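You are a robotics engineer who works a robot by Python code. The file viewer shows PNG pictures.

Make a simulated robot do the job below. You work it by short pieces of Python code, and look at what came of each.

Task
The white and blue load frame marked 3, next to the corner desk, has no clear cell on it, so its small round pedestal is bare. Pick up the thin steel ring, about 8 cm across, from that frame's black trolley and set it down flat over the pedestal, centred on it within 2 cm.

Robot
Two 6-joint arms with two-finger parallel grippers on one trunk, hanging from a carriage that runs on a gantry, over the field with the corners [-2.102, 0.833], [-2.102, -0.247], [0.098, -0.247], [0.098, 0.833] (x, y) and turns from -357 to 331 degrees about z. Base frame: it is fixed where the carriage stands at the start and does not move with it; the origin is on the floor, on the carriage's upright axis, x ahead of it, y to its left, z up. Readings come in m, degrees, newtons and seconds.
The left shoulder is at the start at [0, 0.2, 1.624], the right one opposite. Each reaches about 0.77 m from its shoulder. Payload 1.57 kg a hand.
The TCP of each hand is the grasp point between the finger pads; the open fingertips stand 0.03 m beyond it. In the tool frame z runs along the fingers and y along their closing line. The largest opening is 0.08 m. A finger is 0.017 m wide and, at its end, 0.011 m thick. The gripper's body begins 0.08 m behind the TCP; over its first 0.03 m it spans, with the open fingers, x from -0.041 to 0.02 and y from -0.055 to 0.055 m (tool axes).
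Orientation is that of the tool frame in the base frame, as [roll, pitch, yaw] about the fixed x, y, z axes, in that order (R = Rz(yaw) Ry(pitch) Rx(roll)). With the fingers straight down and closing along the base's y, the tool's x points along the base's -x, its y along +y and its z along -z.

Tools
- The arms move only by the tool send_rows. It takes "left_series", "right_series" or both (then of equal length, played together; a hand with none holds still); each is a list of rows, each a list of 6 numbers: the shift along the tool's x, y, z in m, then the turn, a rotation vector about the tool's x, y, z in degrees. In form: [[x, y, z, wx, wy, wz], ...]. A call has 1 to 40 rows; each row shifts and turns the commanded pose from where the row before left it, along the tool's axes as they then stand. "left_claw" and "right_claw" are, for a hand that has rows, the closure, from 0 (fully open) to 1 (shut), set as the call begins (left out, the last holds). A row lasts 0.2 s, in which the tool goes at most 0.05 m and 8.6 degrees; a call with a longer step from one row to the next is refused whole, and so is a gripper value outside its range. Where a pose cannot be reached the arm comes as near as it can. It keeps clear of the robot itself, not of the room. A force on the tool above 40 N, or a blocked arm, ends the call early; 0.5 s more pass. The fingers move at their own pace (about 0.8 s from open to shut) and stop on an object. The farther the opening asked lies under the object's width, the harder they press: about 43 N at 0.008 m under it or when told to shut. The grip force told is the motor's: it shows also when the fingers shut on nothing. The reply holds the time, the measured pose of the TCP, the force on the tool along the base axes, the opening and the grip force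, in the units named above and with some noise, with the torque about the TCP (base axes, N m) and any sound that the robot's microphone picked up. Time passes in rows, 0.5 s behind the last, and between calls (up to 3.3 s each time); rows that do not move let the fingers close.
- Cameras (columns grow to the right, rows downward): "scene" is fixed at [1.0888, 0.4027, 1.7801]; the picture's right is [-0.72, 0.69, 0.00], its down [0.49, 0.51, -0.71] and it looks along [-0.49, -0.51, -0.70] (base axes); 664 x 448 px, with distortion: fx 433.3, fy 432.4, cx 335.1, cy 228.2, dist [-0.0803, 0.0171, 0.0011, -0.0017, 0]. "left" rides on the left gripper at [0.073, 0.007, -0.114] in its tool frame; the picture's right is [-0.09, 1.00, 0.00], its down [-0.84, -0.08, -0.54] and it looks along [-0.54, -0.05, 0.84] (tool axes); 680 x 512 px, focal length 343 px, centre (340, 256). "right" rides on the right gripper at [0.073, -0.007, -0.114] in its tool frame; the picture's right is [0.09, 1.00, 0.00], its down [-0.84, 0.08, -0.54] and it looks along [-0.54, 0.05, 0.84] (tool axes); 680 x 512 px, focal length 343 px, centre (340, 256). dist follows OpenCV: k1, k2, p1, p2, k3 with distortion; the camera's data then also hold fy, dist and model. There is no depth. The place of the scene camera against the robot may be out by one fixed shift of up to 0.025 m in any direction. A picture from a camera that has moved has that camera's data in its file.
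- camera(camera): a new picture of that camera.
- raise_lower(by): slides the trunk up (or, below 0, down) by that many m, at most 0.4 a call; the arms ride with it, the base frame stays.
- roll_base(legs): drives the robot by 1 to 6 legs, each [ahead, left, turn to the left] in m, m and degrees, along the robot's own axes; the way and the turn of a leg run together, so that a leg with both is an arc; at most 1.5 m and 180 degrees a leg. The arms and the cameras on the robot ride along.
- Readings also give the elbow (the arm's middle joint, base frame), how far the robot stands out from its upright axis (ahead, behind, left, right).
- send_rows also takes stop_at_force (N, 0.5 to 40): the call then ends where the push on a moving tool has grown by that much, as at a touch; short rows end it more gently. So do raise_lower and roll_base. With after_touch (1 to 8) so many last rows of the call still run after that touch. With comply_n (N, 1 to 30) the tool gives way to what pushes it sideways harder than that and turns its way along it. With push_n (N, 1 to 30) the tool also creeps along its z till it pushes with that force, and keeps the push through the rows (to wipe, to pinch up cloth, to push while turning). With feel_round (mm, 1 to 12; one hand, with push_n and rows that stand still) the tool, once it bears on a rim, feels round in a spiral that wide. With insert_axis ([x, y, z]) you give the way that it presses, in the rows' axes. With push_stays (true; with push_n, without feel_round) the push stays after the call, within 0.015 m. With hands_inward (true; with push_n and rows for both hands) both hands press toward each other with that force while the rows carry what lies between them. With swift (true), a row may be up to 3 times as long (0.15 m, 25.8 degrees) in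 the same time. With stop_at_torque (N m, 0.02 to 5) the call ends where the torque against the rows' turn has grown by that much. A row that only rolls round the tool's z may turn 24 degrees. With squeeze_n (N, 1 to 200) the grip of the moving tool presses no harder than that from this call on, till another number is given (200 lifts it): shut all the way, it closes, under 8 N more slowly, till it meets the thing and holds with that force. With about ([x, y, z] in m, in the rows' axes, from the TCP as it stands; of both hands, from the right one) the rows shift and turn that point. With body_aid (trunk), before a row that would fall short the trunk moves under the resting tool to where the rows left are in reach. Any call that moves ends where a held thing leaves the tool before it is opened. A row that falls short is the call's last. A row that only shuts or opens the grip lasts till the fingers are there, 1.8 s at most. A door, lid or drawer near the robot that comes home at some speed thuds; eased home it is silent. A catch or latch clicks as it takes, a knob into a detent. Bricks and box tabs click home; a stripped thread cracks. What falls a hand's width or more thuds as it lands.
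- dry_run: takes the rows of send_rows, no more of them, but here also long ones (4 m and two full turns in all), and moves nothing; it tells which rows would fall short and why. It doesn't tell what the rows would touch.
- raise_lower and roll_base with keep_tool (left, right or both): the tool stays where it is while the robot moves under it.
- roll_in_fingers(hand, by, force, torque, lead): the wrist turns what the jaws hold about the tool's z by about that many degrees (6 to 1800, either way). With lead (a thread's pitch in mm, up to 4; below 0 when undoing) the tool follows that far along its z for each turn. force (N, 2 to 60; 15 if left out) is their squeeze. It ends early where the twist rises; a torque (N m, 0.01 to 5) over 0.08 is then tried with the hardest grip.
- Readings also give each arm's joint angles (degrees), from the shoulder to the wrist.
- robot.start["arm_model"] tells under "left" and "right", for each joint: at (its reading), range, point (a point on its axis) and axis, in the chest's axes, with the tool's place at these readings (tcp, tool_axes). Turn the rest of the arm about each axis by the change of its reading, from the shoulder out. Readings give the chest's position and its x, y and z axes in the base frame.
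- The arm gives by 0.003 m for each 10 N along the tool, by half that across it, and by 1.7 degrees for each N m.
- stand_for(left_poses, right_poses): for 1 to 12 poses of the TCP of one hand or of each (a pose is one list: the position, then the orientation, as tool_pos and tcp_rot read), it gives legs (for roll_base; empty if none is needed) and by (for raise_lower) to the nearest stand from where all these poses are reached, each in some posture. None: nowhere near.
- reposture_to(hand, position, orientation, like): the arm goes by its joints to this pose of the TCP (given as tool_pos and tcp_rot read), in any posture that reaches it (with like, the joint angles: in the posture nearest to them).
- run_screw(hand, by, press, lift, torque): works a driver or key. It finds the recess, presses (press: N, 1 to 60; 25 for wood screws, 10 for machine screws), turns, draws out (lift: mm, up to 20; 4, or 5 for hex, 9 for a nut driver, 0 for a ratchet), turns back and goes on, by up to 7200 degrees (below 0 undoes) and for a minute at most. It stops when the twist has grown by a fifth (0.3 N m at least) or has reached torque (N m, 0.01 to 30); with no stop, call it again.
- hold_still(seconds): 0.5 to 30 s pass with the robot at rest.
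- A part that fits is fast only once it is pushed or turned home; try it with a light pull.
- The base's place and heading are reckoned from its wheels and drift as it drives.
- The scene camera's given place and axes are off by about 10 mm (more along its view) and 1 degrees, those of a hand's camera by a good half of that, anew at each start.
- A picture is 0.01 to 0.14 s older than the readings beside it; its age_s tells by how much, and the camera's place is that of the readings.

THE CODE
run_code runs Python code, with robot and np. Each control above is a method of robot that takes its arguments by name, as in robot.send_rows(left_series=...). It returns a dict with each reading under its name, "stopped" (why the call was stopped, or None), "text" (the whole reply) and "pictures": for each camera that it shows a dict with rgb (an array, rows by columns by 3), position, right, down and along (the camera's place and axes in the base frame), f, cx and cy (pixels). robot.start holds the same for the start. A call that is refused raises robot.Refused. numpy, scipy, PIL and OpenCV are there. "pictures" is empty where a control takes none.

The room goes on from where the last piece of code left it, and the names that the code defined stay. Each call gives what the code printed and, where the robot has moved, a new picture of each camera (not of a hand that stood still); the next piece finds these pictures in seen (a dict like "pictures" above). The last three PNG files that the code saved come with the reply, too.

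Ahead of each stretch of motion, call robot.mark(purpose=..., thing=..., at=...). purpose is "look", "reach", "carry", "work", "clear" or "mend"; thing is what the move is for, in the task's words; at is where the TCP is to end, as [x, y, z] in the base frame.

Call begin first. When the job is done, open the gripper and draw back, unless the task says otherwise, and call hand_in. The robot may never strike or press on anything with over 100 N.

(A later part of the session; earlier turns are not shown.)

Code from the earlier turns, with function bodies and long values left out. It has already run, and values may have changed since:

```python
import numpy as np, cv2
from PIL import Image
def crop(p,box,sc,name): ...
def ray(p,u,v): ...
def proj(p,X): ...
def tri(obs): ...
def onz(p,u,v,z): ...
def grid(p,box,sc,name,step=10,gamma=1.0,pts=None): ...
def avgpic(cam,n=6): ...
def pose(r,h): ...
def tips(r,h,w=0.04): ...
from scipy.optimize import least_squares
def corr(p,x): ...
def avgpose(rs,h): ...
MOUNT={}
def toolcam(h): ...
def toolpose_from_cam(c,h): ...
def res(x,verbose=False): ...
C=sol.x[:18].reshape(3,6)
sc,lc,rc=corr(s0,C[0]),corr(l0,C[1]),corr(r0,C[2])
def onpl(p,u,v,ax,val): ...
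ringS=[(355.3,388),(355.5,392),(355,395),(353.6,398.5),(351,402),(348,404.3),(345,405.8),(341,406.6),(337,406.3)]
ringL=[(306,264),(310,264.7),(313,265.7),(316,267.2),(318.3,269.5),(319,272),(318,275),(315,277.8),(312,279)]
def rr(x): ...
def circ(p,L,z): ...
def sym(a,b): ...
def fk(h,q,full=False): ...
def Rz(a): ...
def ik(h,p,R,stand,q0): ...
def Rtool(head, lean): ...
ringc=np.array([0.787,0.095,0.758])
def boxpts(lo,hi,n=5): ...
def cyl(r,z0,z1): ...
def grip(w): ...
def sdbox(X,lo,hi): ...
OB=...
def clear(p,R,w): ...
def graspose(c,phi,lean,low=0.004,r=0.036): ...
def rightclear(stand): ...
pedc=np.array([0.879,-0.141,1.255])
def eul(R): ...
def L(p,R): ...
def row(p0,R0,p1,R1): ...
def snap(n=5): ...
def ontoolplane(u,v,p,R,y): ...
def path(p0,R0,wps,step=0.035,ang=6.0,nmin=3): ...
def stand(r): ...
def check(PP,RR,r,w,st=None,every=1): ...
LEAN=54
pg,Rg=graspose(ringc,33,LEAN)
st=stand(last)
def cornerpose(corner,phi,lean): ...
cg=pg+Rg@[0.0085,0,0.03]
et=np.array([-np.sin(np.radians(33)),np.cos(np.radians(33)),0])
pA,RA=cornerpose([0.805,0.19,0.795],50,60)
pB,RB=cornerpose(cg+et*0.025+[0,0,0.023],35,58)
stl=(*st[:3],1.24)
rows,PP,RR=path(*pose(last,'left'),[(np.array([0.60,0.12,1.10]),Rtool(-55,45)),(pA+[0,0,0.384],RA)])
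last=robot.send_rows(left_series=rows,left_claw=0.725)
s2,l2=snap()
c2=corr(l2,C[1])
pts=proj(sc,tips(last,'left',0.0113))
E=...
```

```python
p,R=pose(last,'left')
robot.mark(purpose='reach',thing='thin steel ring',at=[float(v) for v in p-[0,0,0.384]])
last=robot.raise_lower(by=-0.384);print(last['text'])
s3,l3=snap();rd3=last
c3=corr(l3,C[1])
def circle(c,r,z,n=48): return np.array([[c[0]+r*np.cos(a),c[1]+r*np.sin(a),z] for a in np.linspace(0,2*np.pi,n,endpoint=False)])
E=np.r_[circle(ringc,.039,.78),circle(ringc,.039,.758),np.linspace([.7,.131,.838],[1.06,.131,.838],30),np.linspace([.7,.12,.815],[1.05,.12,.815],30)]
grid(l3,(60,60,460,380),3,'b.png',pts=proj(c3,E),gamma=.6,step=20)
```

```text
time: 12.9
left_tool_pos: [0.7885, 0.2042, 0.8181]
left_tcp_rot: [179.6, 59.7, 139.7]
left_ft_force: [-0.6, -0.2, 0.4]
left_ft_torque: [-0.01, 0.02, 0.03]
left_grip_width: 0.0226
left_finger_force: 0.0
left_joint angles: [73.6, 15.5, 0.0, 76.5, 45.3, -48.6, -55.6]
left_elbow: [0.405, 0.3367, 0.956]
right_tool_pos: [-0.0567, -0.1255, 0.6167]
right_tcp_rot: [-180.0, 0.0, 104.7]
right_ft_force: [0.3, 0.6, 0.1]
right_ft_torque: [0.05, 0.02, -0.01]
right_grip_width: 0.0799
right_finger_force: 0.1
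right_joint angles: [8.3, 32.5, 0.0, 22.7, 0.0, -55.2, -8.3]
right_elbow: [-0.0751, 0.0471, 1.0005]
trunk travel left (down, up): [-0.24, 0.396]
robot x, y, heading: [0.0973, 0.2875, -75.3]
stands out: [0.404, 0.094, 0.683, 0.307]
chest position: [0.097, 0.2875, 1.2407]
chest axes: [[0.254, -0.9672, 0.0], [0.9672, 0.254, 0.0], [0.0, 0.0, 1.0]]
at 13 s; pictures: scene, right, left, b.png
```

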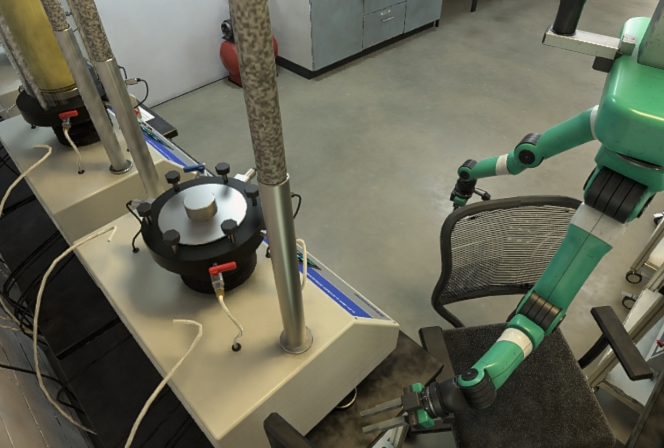

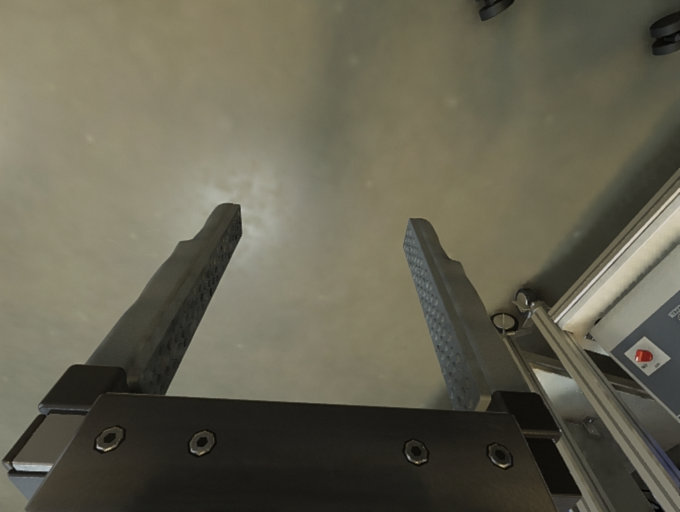

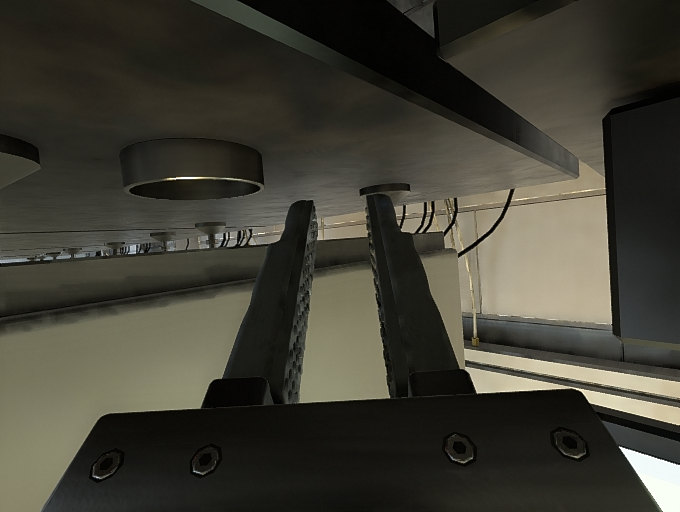

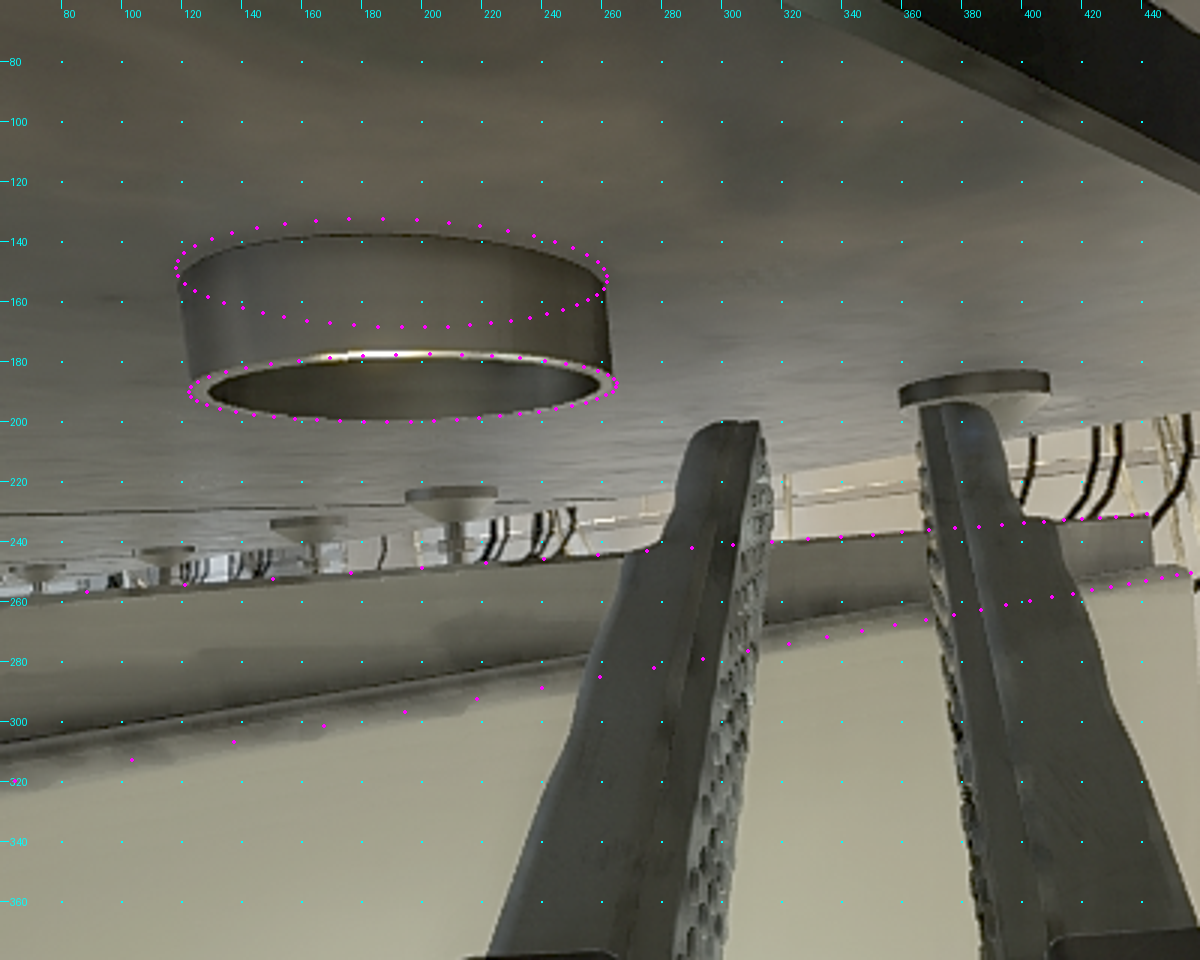

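```python
grid(l3,(105,125,280,210),7,'a.png',gamma=.6,step=10)
def dcirc(cam,c,r,z,L):
    Q=proj(cam,circle(c,r,z,720));L=np.array(L,float)
    o=[]
    for p in L:
        i=np.argmin(np.linalg.norm(Q-p,axis=1));t=Q[(i+1)%720]-Q[i-1];t/=np.linalg.norm(t);d=p-Q[i];o.append(t[0]*d[1]-t[1]*d[0])
    return np.array(o)
bot=[(122,149),(135,143),(160,138.7),(185,137.6),(210,138.7),(240,143.5),(255,149)]
topo=[(123,190),(140,182.3),(170,177.5),(200,176.3),(235,178.3),(255,182),(263.7,187)]
topi=[(128.7,190),(145,183.5),(170,180),(200,178.8),(235,180.7),(259.3,187.3)]
f=lambda x:np.r_[dcirc(c3,x[:2],x[2],x[4],bot),dcirc(c3,x[:2],x[2],x[5],topo),dcirc(c3,x[:2],x[3],x[5],topi),dcirc(sc,x[:2],(x[2]+x[3])/2,x[5],ringS)*.5,dcirc(lc,x[:2],(x[2]+x[3])/2,x[5],ringL)*.5]
s=least_squares(f,[.787,.095,.038,.035,.76,.78],diff_step=1e-4,x_scale=.001);print(s.x,s.fun.round(1))
x=s.x
grid(l3,(105,125,280,210),7,'b.png',gamma=.6,step=10,pts=proj(c3,np.r_[circle(x,x[2],x[4]),circle(x,x[2],x[5]),circle(x,x[3],x[5])]))
grid(s3,(320,370,440,448),9,'c.png',pts=proj(sc,np.r_[tips(last,'left',0.0113),circle(x,x[2],x[5])]),gamma=.7)
```

```text
[0.7862 0.096  0.0383 0.0355 0.7607 0.7799] [-0.4 -0.1  0.   0.1  0.1  0.1  0.1 -0.  -0.3  0.8  1.   0.5  0.  -0.3
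  0.4 -0.7 -0.4 -0.4 -0.6  0.  -0.  -0.1 -0.   0.   0.1  0.1  0.2  0.2
  0.2 -0.1 -0.  -0.   0.  -0.1 -0.2 -0.   0.2  0.2]
at 13 s; pictures: a.png, b.png, c.png
```

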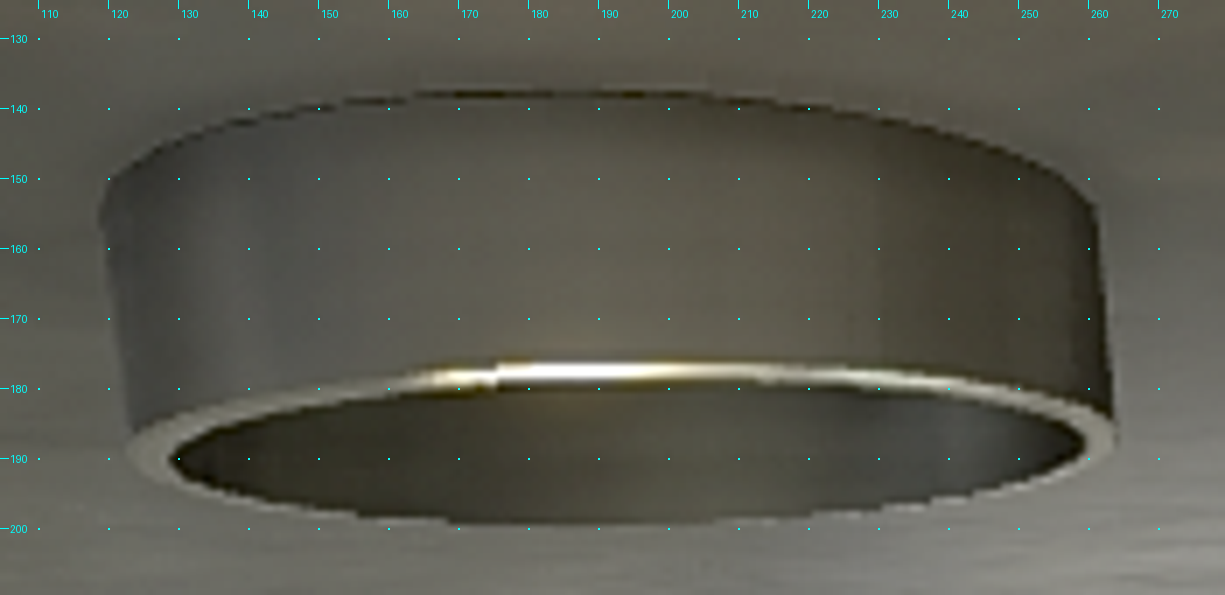

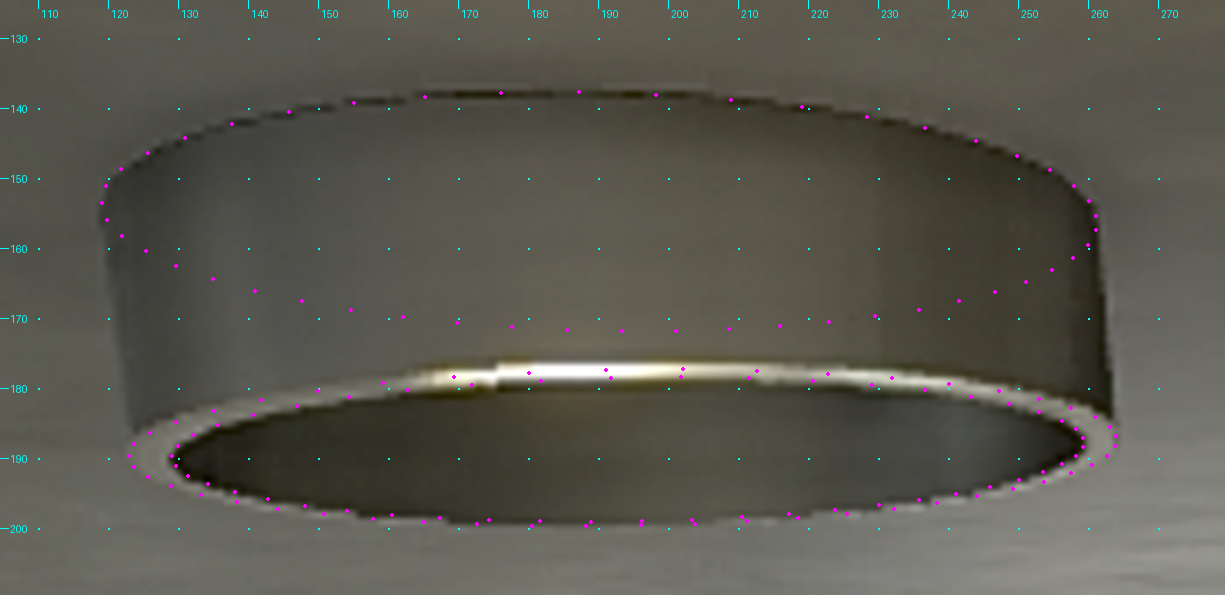

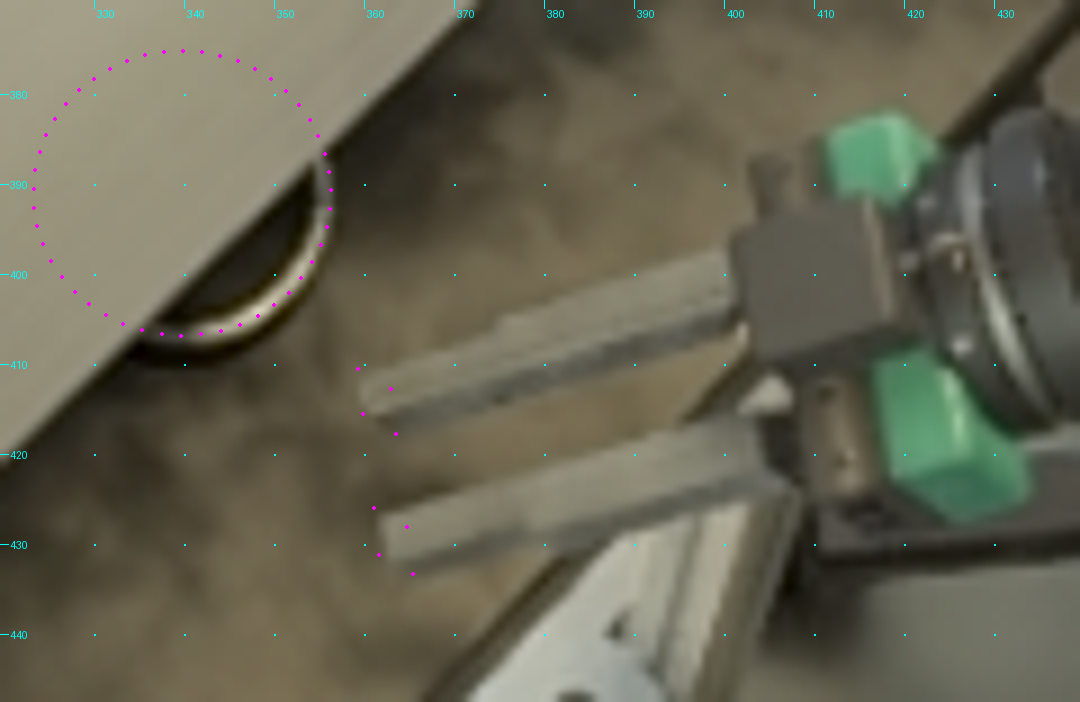

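```python
ringc=np.array([0.786,0.096,0.760])
OB['body']=([.635,-.41,.835],[1.07,.131,1.113]);OB['trolley']=([.55,-.5,.73],[1.24,.222,.7605])
def grip(w):
    h=w/2;fs=[]
    for sg in (1,-1):
        for z0,z1,t,b in [(0.003,.03,.011,.0085),(-.03,.003,.0145,.009),(-.08,-.03,.017,.011)]:
            fs.append(boxpts([-b,sg*h,z0],[b,sg*(h+t),z1],[3,3,15]))
    return {'fing':np.concatenate(fs),'rail':boxpts([-.022,-.042,-.115],[.02,.042,-.08]),'box':boxpts([-.041,-.018,-.115],[0,.018,-.08]),'cyl':cyl(.036,-.25,-.115),
     'cam':boxpts([-.015,-.015,-.035],[.015,.015,0])@MOUNT['left'][1].T+MOUNT['left'][0]}
def ringclear(p,R,w):
    X=grip(w)['fing']@R.T+p;rr=np.hypot(*(X[:,:2]-ringc[:2]).T)
    return sdbox(np.c_[rr,X[:,2]],[.035,.76],[.038,.78]).min()
def graspose(c,phi,lean,low=0.006,r=0.035,ds=0):
    R=Rtool(phi-90,lean);er=np.array([np.cos(np.radians(phi)),np.sin(np.radians(phi)),0]);et=np.array([-er[1],er[0],0])
    L=np.radians(lean);smid=(-0.017*np.cos(L)+(0.02-low)*np.tan(L))/2
    corner=c+er*r-et*(smid-ds)+[0,0,low]
    return corner-R@[0.0085,0,0.03],R
PHI=32
pg,Rg=graspose(ringc,PHI,LEAN,low=0.005)
cg=pg+Rg@[0.0085,0,0.03];et=np.array([-np.sin(np.radians(PHI)),np.cos(np.radians(PHI)),0])
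pB,RB=cornerpose(cg+et*0.027+[0,0,0.021],34,58)
rows,PP,RR=path(*pose(last,'left'),[(pB,RB),(pg,Rg)],step=0.01);check(PP,RR,last,0.0226)
print([round(ringclear(p,R,.0226)*1000,1) for p,R in zip(PP,RR)],[clear(p,R,.0226)['cam'] for p,R in zip(PP,RR)])
print(robot.dry_run(left_series=rows)['text'])
```

```text
[0.788 0.204 0.818] [ 74.  16.   0.  76.  46. -49. -56.] 0.0 fing ('body', 44)
[0.789 0.199 0.818] [ 73.  16.   0.  75.  46. -49. -57.] 0.0 fing ('body', 40)
[0.789 0.192 0.818] [ 73.  17.   0.  74.  47. -50. -59.] 0.0 fing ('body', 35)
[0.789 0.184 0.817] [ 73.  19.   0.  72.  48. -51. -61.] 0.0 fing ('plinth', 28)
[0.79  0.176 0.816] [ 72.  20.   0.  69.  50. -52. -63.] 0.0 fing ('plinth', 20)
[0.79  0.167 0.814] [ 72.  22.   0.  66.  51. -53. -66.] 0.0 fing ('plinth', 14)
[0.791 0.159 0.812] [ 71.  24.   0.  62.  53. -54. -69.] 0.0 fing ('plinth', 10)
[0.792 0.151 0.809] [ 71.  27.   0.  58.  54. -55. -73.] 0.0 fing ('plinth', 8)
[0.794 0.144 0.806] [ 70.  28.   0.  55.  54. -54. -73.] 0.0 fing ('plinth', 5)
[0.798 0.138 0.802] [ 69.  30.   0.  51.  54. -53. -74.] 0.0 fing ('plinth', 4)
[0.802 0.133 0.797] [ 68.  32.   0.  47.  54. -52. -75.] 0.0 fing ('plinth', 5)
[0.806 0.129 0.793] [ 68.  35.   0.  42.  55. -50. -77.] 0.0 fing ('plinth', 6)
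[0.808 0.126 0.79 ] [ 68.  37.   0.  37.  56. -49. -79.] 0.0 fing ('plinth', 6)
[np.float64(42.4), np.float64(37.4), np.float64(31.0), np.float64(23.9), np.float64(16.8), np.float64(11.2), np.float64(8.7), np.float64(6.7), np.float64(7.9), np.float64(7.0), np.float64(6.7), np.float64(5.8), np.float64(4.8)] [('trolley', 74), ('trolley', 71), ('trolley', 68), ('trolley', 65), ('trolley', 61), ('trolley', 57), ('trolley', 53), ('trolley', 49), ('trolley', 44), ('trolley', 39), ('trolley', 34), ('trolley', 30), ('trolley', 27)]
every row is in reach
at 13 s; pictures: scene
```

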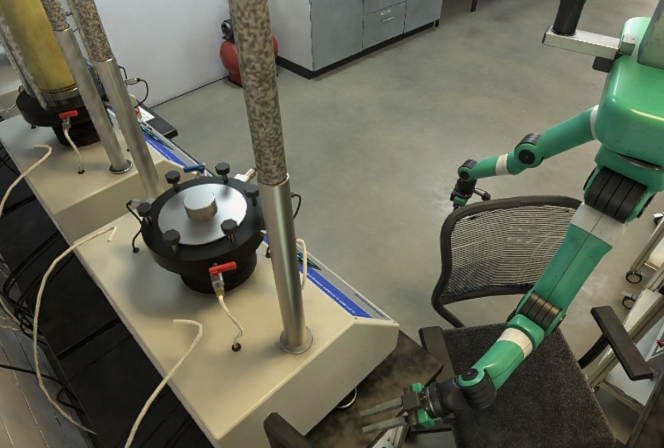

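```python
LEAN=55
pg,Rg=graspose(ringc,PHI,LEAN,low=0.005)
cg=pg+Rg@[0.0085,0,0.03]
pB,RB=cornerpose(cg+et*0.027+[0.001,0,0.019],34,58)
rows,PP,RR=path(*pose(last,'left'),[(pB,RB),(pg,Rg)],step=0.01)
print([round(float(ringclear(p,R,.0226))*1000,1) for p,R in zip(PP,RR)],[clear(p,R,.0226)['fing'][1] for p,R in zip(PP,RR)])
t=robot.dry_run(left_series=rows)['text'];print(t);assert 'every row' in t
robot.mark(purpose='reach',thing='thin steel ring',at=[float(v) for v in pg])
last=robot.send_rows(left_series=rows,stop_at_force=6);print(last['text'],pg,eul(Rg))
s4,l4=snap();rd4=last;c4=corr(l4,C[1])
grid(l4,(140,140,440,340),4,'a.png',gamma=.6,step=20,pts=proj(c4,np.r_[circle(ringc,.038,.76),circle(ringc,.038,.78)]))
```

```text
[42.4, 37.5, 31.3, 24.2, 16.8, 10.5, 7.5, 4.9, 6.4, 6.9, 6.4, 5.3, 4.6] [44, 40, 35, 28, 21, 15, 12, 9, 6, 6, 6, 6, 7]
every row is in reach
time: 17.0
left_tool_pos: [0.8087, 0.126, 0.7915]
left_tcp_rot: [-179.7, 55.3, 122.5]
left_ft_force: [0.5, -0.5, 0.0]
left_ft_torque: [0.01, 0.01, 0.02]
left_grip_width: 0.0226
left_finger_force: 0.0
left_joint angles: [67.8, 37.2, 0.0, 35.7, 58.5, -48.1, -81.8]
left_elbow: [0.5003, 0.3107, 1.0215]
right_tool_pos: [-0.0569, -0.1254, 0.6165]
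right_tcp_rot: [-180.0, 0.0, 104.7]
right_ft_force: [-0.4, -0.1, 0.2]
right_ft_torque: [-0.01, 0.0, 0.0]
right_grip_width: 0.0799
right_finger_force: 0.0
right_joint angles: [8.3, 32.5, 0.0, 22.5, 0.0, -55.0, -8.3]
right_elbow: [-0.0751, 0.0471, 1.0005]
left joints allow a turn about the tool's z of: [90.0, -250.0]
trunk travel left (down, up): [-0.24, 0.396]
robot x, y, heading: [0.0973, 0.2875, -75.3]
stands out: [0.403, 0.094, 0.678, 0.308]
chest position: [0.0969, 0.2875, 1.2407]
chest axes: [[0.254, -0.9672, 0.0], [0.9672, 0.254, -0.0001], [0.0001, 0.0, 1.0]] [0.8083 0.1263 0.7892] [180.  55. 122.]
at 17 s; pictures: scene, left, a.png
```

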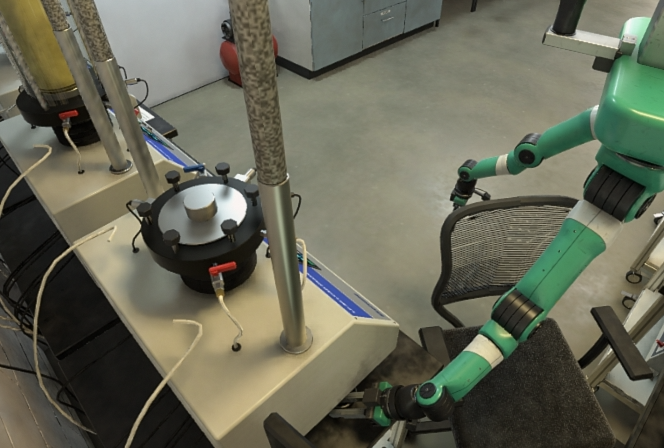

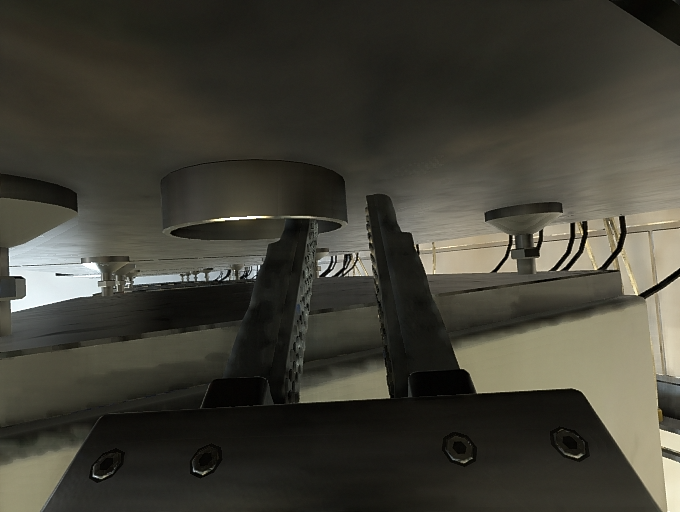

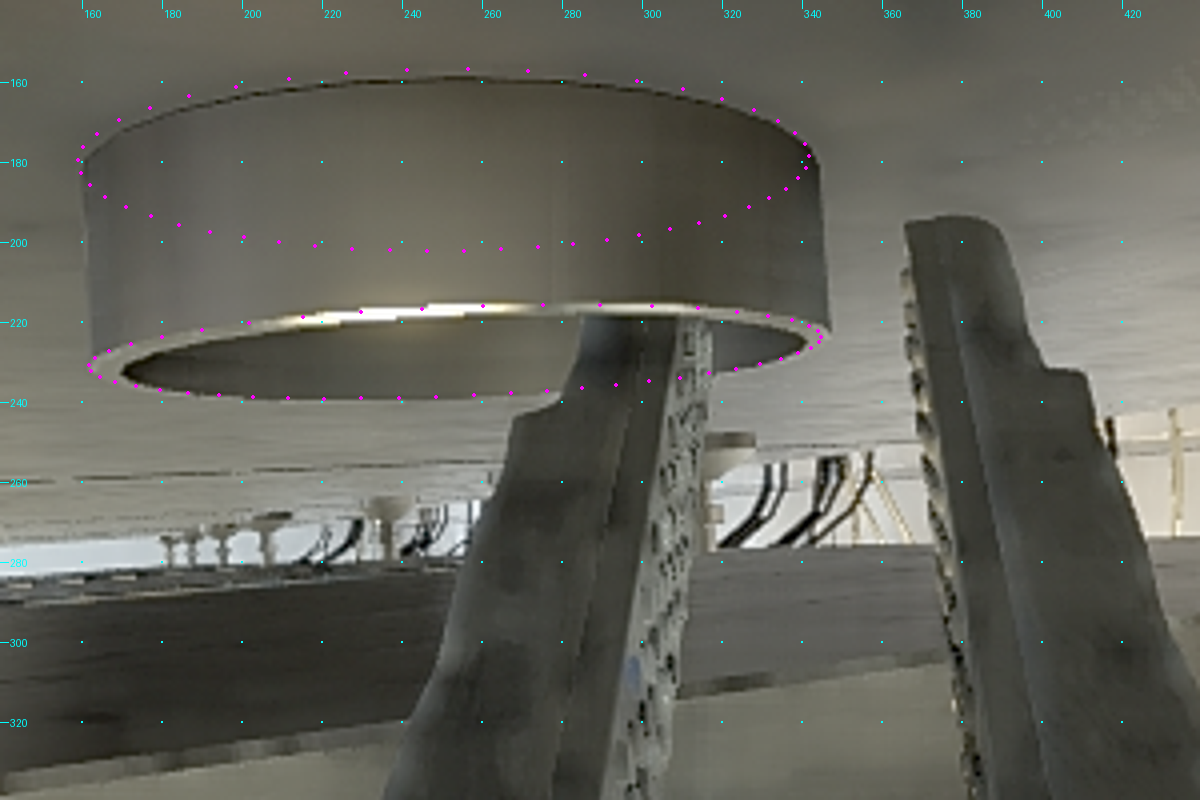

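```python
p,R=pose(last,'left')
robot.mark(purpose='reach',thing='thin steel ring',at=[float(v) for v in p-[0,0,.002]])
last=robot.send_rows(left_series=[row(p,R,p-[0,0,.002],R)]+[[0]*6]*3,left_claw=1.0);print(last['text'])
s5,l5=snap();rd5=last;c5=corr(l5,C[1])
grid(l5,(140,140,440,340),4,'a.png',gamma=.6,step=20,pts=proj(c5,np.r_[circle(ringc,.038,.76),circle(ringc,.038,.78)]))
```

```text
time: 17.9
left_tool_pos: [0.8097, 0.126, 0.7908]
left_tcp_rot: [-179.8, 55.7, 122.3]
left_ft_force: [-0.5, 0.0, 9.0]
left_mean force: [-0.61, -0.23, 7.1]
left_ft_torque: [-0.02, 0.02, -0.07]
left_grip_width: 0.0012
left_finger_force: 42.6
left_joint angles: [67.8, 37.2, 0.0, 35.6, 58.8, -48.1, -82.1]
left_elbow: [0.4983, 0.3133, 1.0201]
right_tool_pos: [-0.0552, -0.1243, 0.6156]
right_tcp_rot: [-180.0, 0.0, 104.7]
right_ft_force: [-0.1, 0.0, 0.3]
right_mean force: [-0.03, 0.03, -0.25]
right_ft_torque: [-0.02, -0.02, 0.0]
right_grip_width: 0.0799
right_finger_force: 0.0
right_joint angles: [8.3, 32.5, 0.0, 22.4, 0.0, -55.0, -8.3]
right_elbow: [-0.0751, 0.0471, 1.0005]
left joints allow a turn about the tool's z of: [90.0, -250.0]
trunk travel left (down, up): [-0.24, 0.396]
robot x, y, heading: [0.0972, 0.2875, -75.3]
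stands out: [0.404, 0.094, 0.671, 0.307]
chest position: [0.0974, 0.2873, 1.2408]
chest axes: [[0.2539, -0.9672, 0.0003], [0.9672, 0.2539, 0.0004], [-0.0005, 0.0002, 1.0]]
at 18 s; pictures: scene, left, a.png
```

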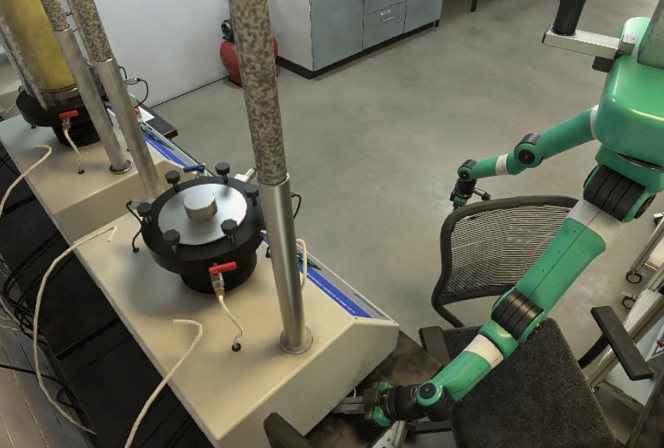

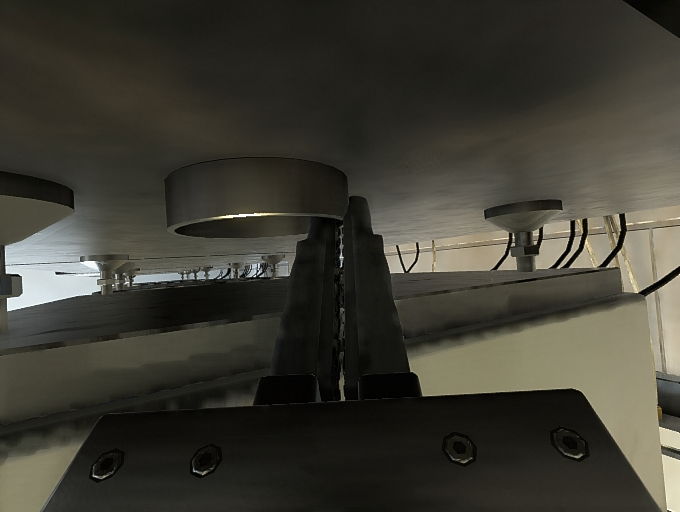

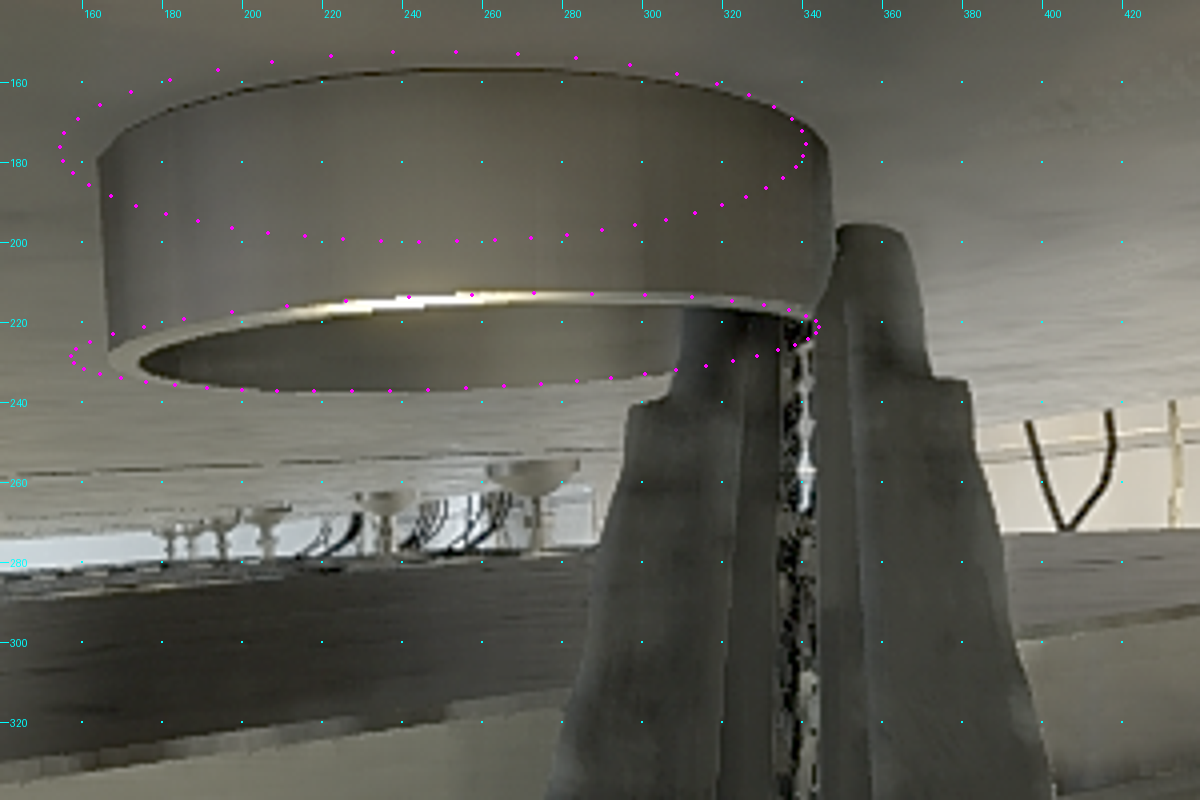

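```python
pG,RG=pose(last,'left')
print('grommet',onz(c2,206.5,147.5,1.114),'tube top',tri([(sc,302,241),(c2,161,292)]),'transducer end',tri([(sc,253,170.5),(c2,42,295)]))
OB['tube']=([.785,-.05,1.11],[.82,.0,1.24]);OB['valve']=([.78,-.08,1.2],[.84,-.03,1.265]);OB['trans']=([.71,-.16,1.11],[.78,-.11,1.255]);OB['cell']=([.775,-.245,1.2],[.985,-.035,1.29])
off=RG.T@(ringc+[0.002,0,0]-pG)
def ringpose(c,phi,lean=55.5):
    R=Rtool(phi-90,lean);return np.array(c)-R@off,R
w1=ringpose([.786,.108,.765],33);w2=ringpose([.775,.15,.769],43);w3=ringpose([.75,.205,.785],58)
rows,PP,RR=path(pG,RG,[w1,w2,w3],step=0.016,ang=4);check(PP,RR,last,0.003)
print(robot.dry_run(left_series=rows)['text'])
for yb in (0.125,):
    stp=(0.097,yb,-75.3,1.63)
    a=(w3[0]+[0,yb-.2875,.39],w3[1])
    r_,P2,R2=path(*a,[ringpose([.755,.02,1.28],60,64),ringpose([.80,-.05,1.325],62,66),ringpose([.881,-.136,1.305],64)]);check(P2,R2,last,.003,stp)
```

```text
grommet [0.8339 0.0207 1.114 ] tube top (array([0.7896, 0.0115, 1.2294]), [array([-0. ,  0.1]), array([-0.2,  0.2])]) transducer end (array([ 0.7392, -0.1915,  1.2344]), [array([-0.7,  1.1]), array([-2.4,  1.8])])
[0.81  0.126 0.791] [ 68.  37.   0.  35.  59. -48. -83.] 0.0 fing ('plinth', 9)
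[0.808 0.133 0.794] [ 69.  35.   0.  40.  57. -50. -79.] 0.0 fing ('plinth', 10)
[0.806 0.142 0.796] [ 69.  32.   0.  46.  55. -51. -76.] 0.0 fing ('plinth', 14)
[0.803 0.154 0.798] [ 70.  29.   0.  53.  52. -52. -71.] 0.0 fing ('plinth', 21)
[0.798 0.167 0.798] [ 71.  25.   0.  59.  50. -52. -67.] 0.0 fing ('plinth', 30)
[0.792 0.18  0.8  ] [ 72.  22.   0.  65.  47. -52. -63.] 0.0 fing ('plinth', 39)
[0.786 0.193 0.801] [ 73.  19.   0.  71.  45. -52. -59.] 0.0 fing ('desk', 45)
[0.779 0.206 0.804] [ 74.  16.   0.  76.  42. -52. -54.] 0.0 fing ('desk', 39)
[0.773 0.217 0.807] [ 74.  13.   0.  81.  40. -52. -51.] 0.0 fing ('desk', 33)
[0.766 0.227 0.811] [ 75.  11.   0.  85.  37. -52. -47.] 0.0 fing ('desk', 28)
[0.761 0.235 0.814] [ 75.   9.   0.  88.  35. -52. -44.] 0.0 fing ('desk', 29)
[0.756 0.241 0.816] [ 76.   7.   0.  91.  34. -52. -42.] 0.0 fing ('desk', 32)
every row is in reach
[0.756 0.079 1.206] [ 76.   7.   0.  91.  34. -52. -42.] 0.0 fing ('tube', 54)
[0.756 0.078 1.226] [ 76.   7.   0.  95.  33. -54. -40.] 0.0 fing ('tube', 53)
[0.756 0.075 1.251] [ 75.   6.   0. 100.  32. -55. -37.] 2.7 fing ('tube', 50)
[0.756 0.07  1.278] [ 74.   5.   0. 105.  31. -55. -33.] 5.5 fing ('tube', 53)
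[0.756 0.062 1.302] [ 72.   5.   0. 109.  29. -55. -30.] 6.2 fing ('tube', 59)
[0.761 0.047 1.323] [ 69.   6.   0. 111.  25. -55. -25.] 7.5 fing ('cell', 61)
[0.777 0.021 1.343] [ 65.  11.   0. 109.  20. -55. -19.] 7.5 fing ('cell', 47)
[ 0.797 -0.008  1.353] [ 60.  16.   0. 104.  14. -55. -14.] 3.6 fing ('cell', 43)
[ 0.816 -0.031  1.353] [ 57.  22.   0.  98.  10. -55. -10.] 4.6 fing ('cell', 42)
[ 0.835 -0.053  1.351] [ 55.  27.   0.  90.   7. -55.  -7.] 4.6 fing ('cell', 39)
[ 0.854 -0.072  1.347] [ 53.  33.   0.  81.   4. -55.  -5.] 1.8 fing ('cell', 35)
[ 0.871 -0.088  1.342] [ 52.  39.   0.  71.   3. -53.  -3.] 0.0 fing ('cell', 28)
[ 0.884 -0.099  1.336] [ 51.  44.   0.  62.   2. -50.  -2.] 0.0 fing ('cell', 22)
at 18 s; pictures: scene
```

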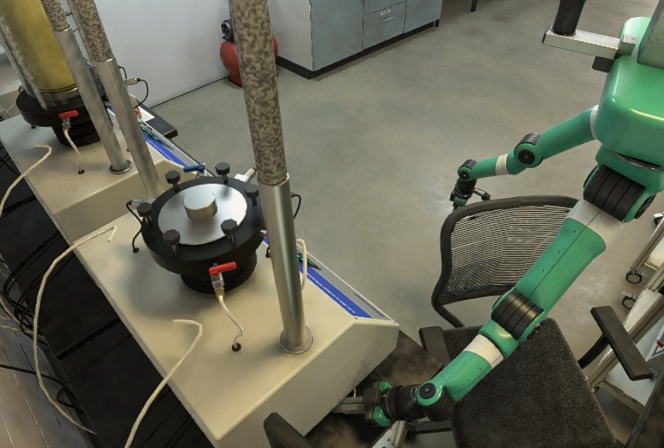

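```python
w3=ringpose([.76,.2,.80],57,58);w4=ringpose([.76,.205,.93],60,70)
rowsA,PA,RA_=path(pG,RG,[w1,w2,w3,w4],step=0.02,ang=4);check(PA,RA_,last,0.003)
for p,R in zip(PA,RA_):
    c=p+R@off;X=circle(c,.038,c[2]+.02);print(round(min(sdbox(X,*OB['plinth']).min(),sdbox(X,*OB['body']).min())*1000),end=' ')
t=robot.dry_run(left_series=rowsA)['text'];print(t);assert 'every row' in t
robot.mark(purpose='carry',thing='thin steel ring',at=[float(v) for v in PA[-1]])
last=robot.send_rows(left_series=rowsA);print(last['text'])
s6,l6=snap();rd6=last
```

```text
[0.81  0.126 0.791] [ 68.  37.   0.  35.  59. -48. -83.] 0.0 fing ('plinth', 9)
[0.808 0.134 0.795] [ 69.  35.   0.  41.  56. -50. -79.] 0.0 fing ('plinth', 11)
[0.806 0.145 0.797] [ 70.  32.   0.  48.  54. -51. -75.] 0.0 fing ('plinth', 16)
[0.801 0.157 0.798] [ 71.  28.   0.  54.  51. -52. -70.] 0.0 fing ('plinth', 24)
[0.796 0.171 0.799] [ 72.  24.   0.  61.  49. -52. -66.] 0.0 fing ('plinth', 33)
[0.79  0.185 0.8  ] [ 73.  21.   0.  67.  46. -52. -61.] 0.0 fing ('plinth', 43)
[0.783 0.202 0.805] [ 74.  17.   0.  74.  44. -52. -57.] 0.0 fing ('desk', 42)
[0.775 0.219 0.813] [ 75.  13.   0.  80.  42. -52. -53.] 0.0 fing ('desk', 36)
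[0.769 0.232 0.823] [ 76.  10.   0.  87.  39. -52. -48.] 0.0 fing ('desk', 38)
[0.765 0.238 0.834] [ 76.   8.   0.  91.  37. -52. -44.] 0.0 fing ('desk', 49)
[0.764 0.24  0.847] [ 77.   7.   0.  94.  37. -52. -43.] 0.0 fing ('desk', 63)
[0.762 0.242 0.862] [ 77.   6.   0.  97.  38. -53. -42.] 0.0 fing ('desk', 78)
[0.761 0.243 0.879] [ 77.   6.   0. 101.  38. -54. -41.] 0.0 fing ('body', 85)
[0.76  0.244 0.896] [ 78.   5.   0. 104.  38. -55. -39.] 0.0 fing ('body', 86)
[0.759 0.245 0.913] [ 78.   5.   0. 107.  37. -55. -38.] 1.9 fing ('body', 87)
[0.759 0.245 0.93 ] [ 77.   5.   0. 110.  37. -55. -36.] 3.9 fing ('body', 87)
[0.759 0.245 0.944] [ 77.   5.   0. 112.  37. -55. -35.] 5.8 fing ('body', 88)
[0.759 0.245 0.956] [ 77.   5.   0. 113.  36. -55. -34.] 7.3 fing ('body', 88)
35 31 29 28 27 26 23 29 35 34 33 34 35 36 36 36 36 36 left hand would fall short: row 15, 17 (row 15: joint 5 at its end (1 is at the shoulder); short by 0.018 m and 1.0 degrees; another posture of the arm reaches the last pose; with body_aid the robot looks for a place from which the rows are in reach)
Traceback (most recent call last):
  File "code28", line 6, in <module>
    t=robot.dry_run(left_series=rowsA)['text'];print(t);assert 'every row' in t
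                                                               ^^^^^^^^^^^^^^^^
AssertionError
at 18 s; pictures: scene
```

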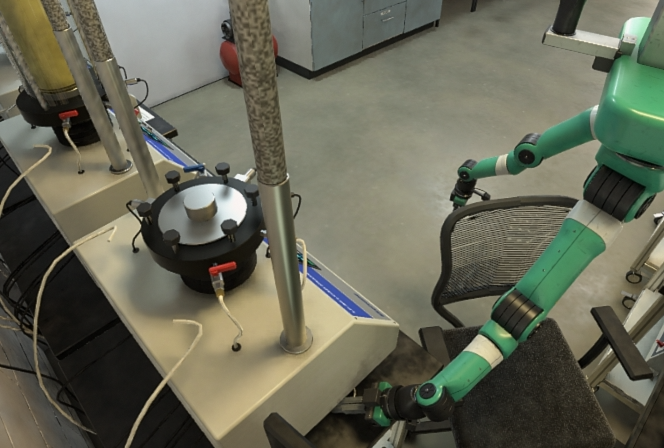

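```python
w3=ringpose([.768,.197,.80],57,58);w4=ringpose([.775,.20,.925],70,70)
rowsA,PA,RA_=path(pG,RG,[w1,w2,w3,w4],step=0.02,ang=4);check(PA[7:],RA_[7:],last,0.003)
t=robot.dry_run(left_series=rowsA)['text'];print(t);assert 'every row' in t
robot.mark(purpose='carry',thing='thin steel ring',at=[float(v) for v in PA[-1]])
last=robot.send_rows(left_series=rowsA);print(last['text'])
s6,l6=snap();rd6=last
```

```text
[0.781 0.216 0.812] [ 75.  15.   0.  78.  43. -52. -54.] 0.0 fing ('desk', 38)
[0.776 0.229 0.821] [ 76.  12.   0.  84.  40. -52. -49.] 0.0 fing ('desk', 38)
[0.774 0.234 0.832] [ 75.  10.   0.  89.  36. -51. -43.] 0.0 fing ('desk', 47)
[0.772 0.236 0.845] [ 75.   8.   0.  92.  35. -50. -40.] 0.0 fing ('desk', 60)
[0.77  0.237 0.859] [ 74.   7.   0.  96.  33. -49. -37.] 0.0 fing ('desk', 76)
[0.769 0.238 0.875] [ 73.   6.   0. 100.  30. -49. -33.] 0.0 fing ('body', 82)
[0.768 0.239 0.892] [ 73.   5.   0. 104.  27. -49. -29.] 0.0 fing ('body', 83)
[0.768 0.239 0.909] [ 72.   5.   0. 107.  25. -49. -25.] 0.0 fing ('body', 84)
[0.767 0.239 0.925] [ 71.   4.   0. 110.  22. -50. -22.] 0.0 fing ('body', 85)
[0.767 0.239 0.94 ] [ 70.   4.   0. 113.  20. -51. -19.] 0.0 fing ('body', 86)
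[0.767 0.239 0.951] [ 70.   5.   0. 115.  18. -51. -16.] 0.0 fing ('body', 86)
every row is in reach
time: 21.8
left_tool_pos: [0.7655, 0.2378, 0.9513]
left_tcp_rot: [179.1, 69.6, 158.7]
left_ft_force: [0.2, 1.5, -1.3]
left_ft_torque: [0.03, -0.01, 0.0]
left_grip_width: 0.0012
left_finger_force: 42.7
left_joint angles: [69.6, 4.9, 0.0, 115.1, 17.3, -52.3, -16.3]
left_elbow: [0.3482, 0.3332, 0.9417]
right_tool_pos: [-0.0563, -0.1251, 0.6159]
right_tcp_rot: [-180.0, 0.0, 104.7]
right_ft_force: [-0.1, 1.5, 0.2]
right_ft_torque: [0.01, 0.02, -0.02]
right_grip_width: 0.0799
right_finger_force: 0.1
right_joint angles: [8.3, 32.5, 0.0, 22.5, 0.0, -55.0, -8.3]
right_elbow: [-0.0751, 0.0471, 1.0005]
left joints allow a turn about the tool's z of: [150.0, -180.0]
trunk travel left (down, up): [-0.24, 0.396]
robot x, y, heading: [0.0973, 0.2875, -75.3]
stands out: [0.404, 0.094, 0.666, 0.307]
chest position: [0.097, 0.2875, 1.2407]
chest axes: [[0.254, -0.9672, 0.0], [0.9672, 0.254, 0.0], [0.0, 0.0, 1.0]]
at 22 s; pictures: scene, left
```

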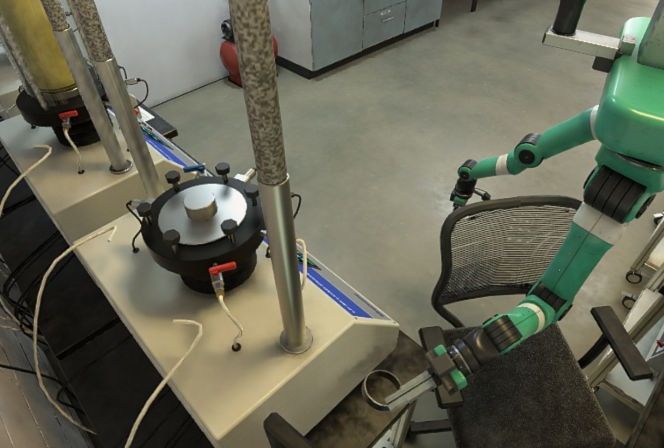

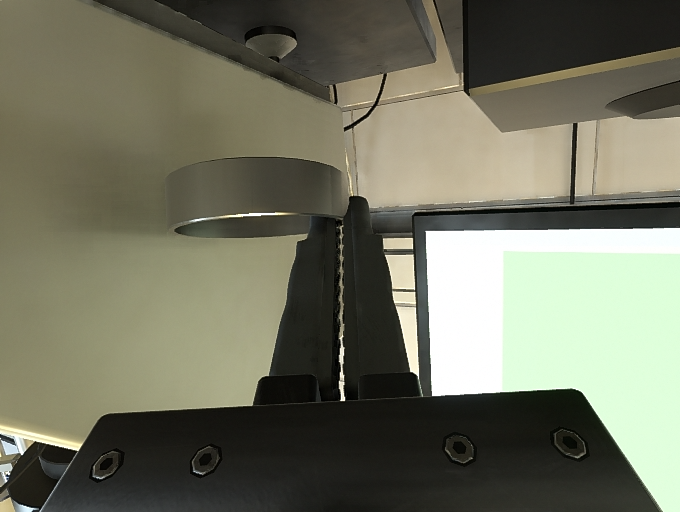

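```python
p,R=pose(last,'left')
robot.mark(purpose='carry',thing='thin steel ring',at=[float(v) for v in p+[-.002,-.165,.39]])
last=robot.raise_lower(by=0.39);print(last['stopped'],last['left_tool_pos'],last['left_grip_width']);assert last['stopped'] is None
s7,l7=snap();rd7=last
leg=Rz(-last['robot x, y, heading'][2])@[-.002,-.165,0]
last=robot.roll_base(legs=[[float(leg[0]),float(leg[1]),0]]);print(last['text'])
s8,l8=snap();rd8=last
Image.fromarray(l7['rgb']).save('a.png')
```

```text
None [0.7651, 0.2382, 1.3408] 0.0012
time: 28.4
left_tool_pos: [0.7631, 0.0757, 1.3415]
left_tcp_rot: [179.0, 69.6, 158.7]
left_ft_force: [-1.1, 0.2, -1.3]
left_ft_torque: [0.02, 0.0, -0.01]
left_grip_width: 0.0012
left_finger_force: 43.0
left_joint angles: [69.6, 4.9, 0.0, 115.0, 17.3, -52.2, -16.3]
left_elbow: [0.3457, 0.1695, 1.3282]
right_tool_pos: [-0.0595, -0.2881, 1.0072]
right_tcp_rot: [-180.0, 0.0, 104.7]
right_ft_force: [-0.5, -0.1, -0.1]
right_ft_torque: [-0.01, 0.01, 0.01]
right_grip_width: 0.0799
right_finger_force: 0.0
right_joint angles: [8.3, 32.8, 0.0, 22.0, 0.0, -54.8, -8.4]
right_elbow: [-0.0769, -0.1161, 1.3946]
trunk travel left (down, up): [-0.63, 0.006]
robot x, y, heading: [0.0923, 0.1281, -75.2]
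stands out: [0.404, 0.094, 0.667, 0.308]
chest position: [0.0927, 0.1266, 1.6312]
chest axes: [[0.2539, -0.9672, 0.0], [0.9672, 0.2539, 0.0], [0.0, 0.0, 1.0]]
at 28 s; pictures: scene, right, left, a.png
```

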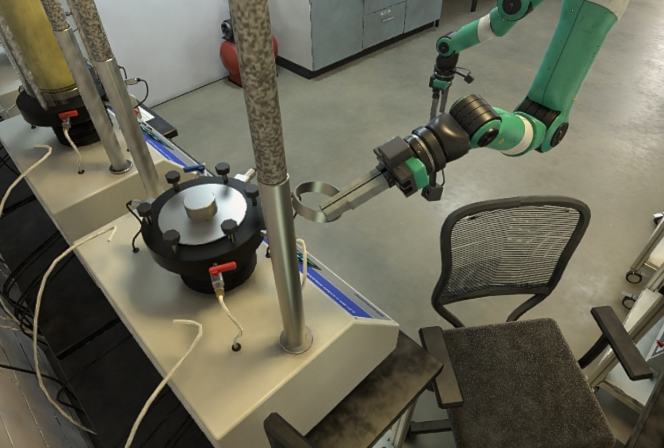

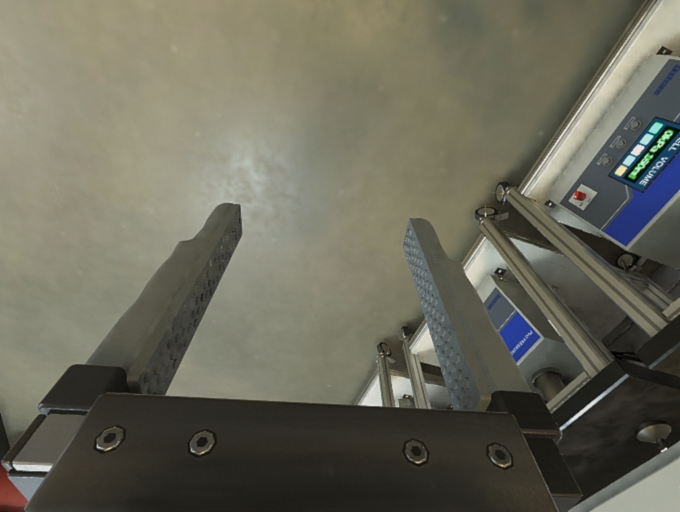

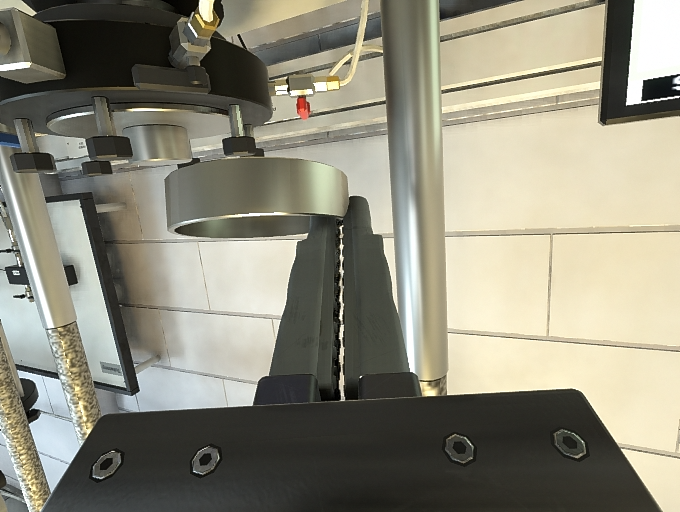

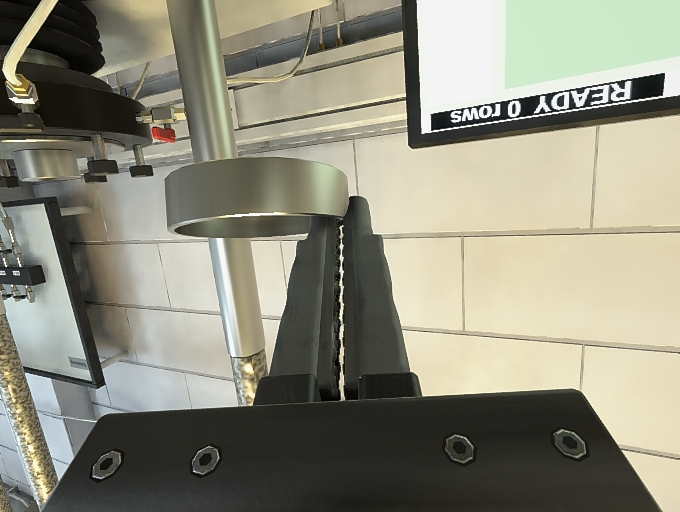

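```python
c8=corr(l8,C[1]);print(toolpose_from_cam(l8,'left')[0])
E=np.r_[circle(pedc,.075,1.255),circle(pedc,.025,1.255,24),circle(pedc,.025,1.285,24)]
grid(l8,(0,80,280,200),5,'a.png',gamma=.8,pts=proj(c8,E))
grid(l8,(155,145,385,255),6,'b.png',gamma=.8)
grid(s8,(280,160,400,240),10,'c.png',gamma=.7,pts=proj(sc,tips(last,'left',0.0006)))
```

```text
[0.7626 0.0777 1.3412]
at 28 s; pictures: a.png, b.png, c.png
```

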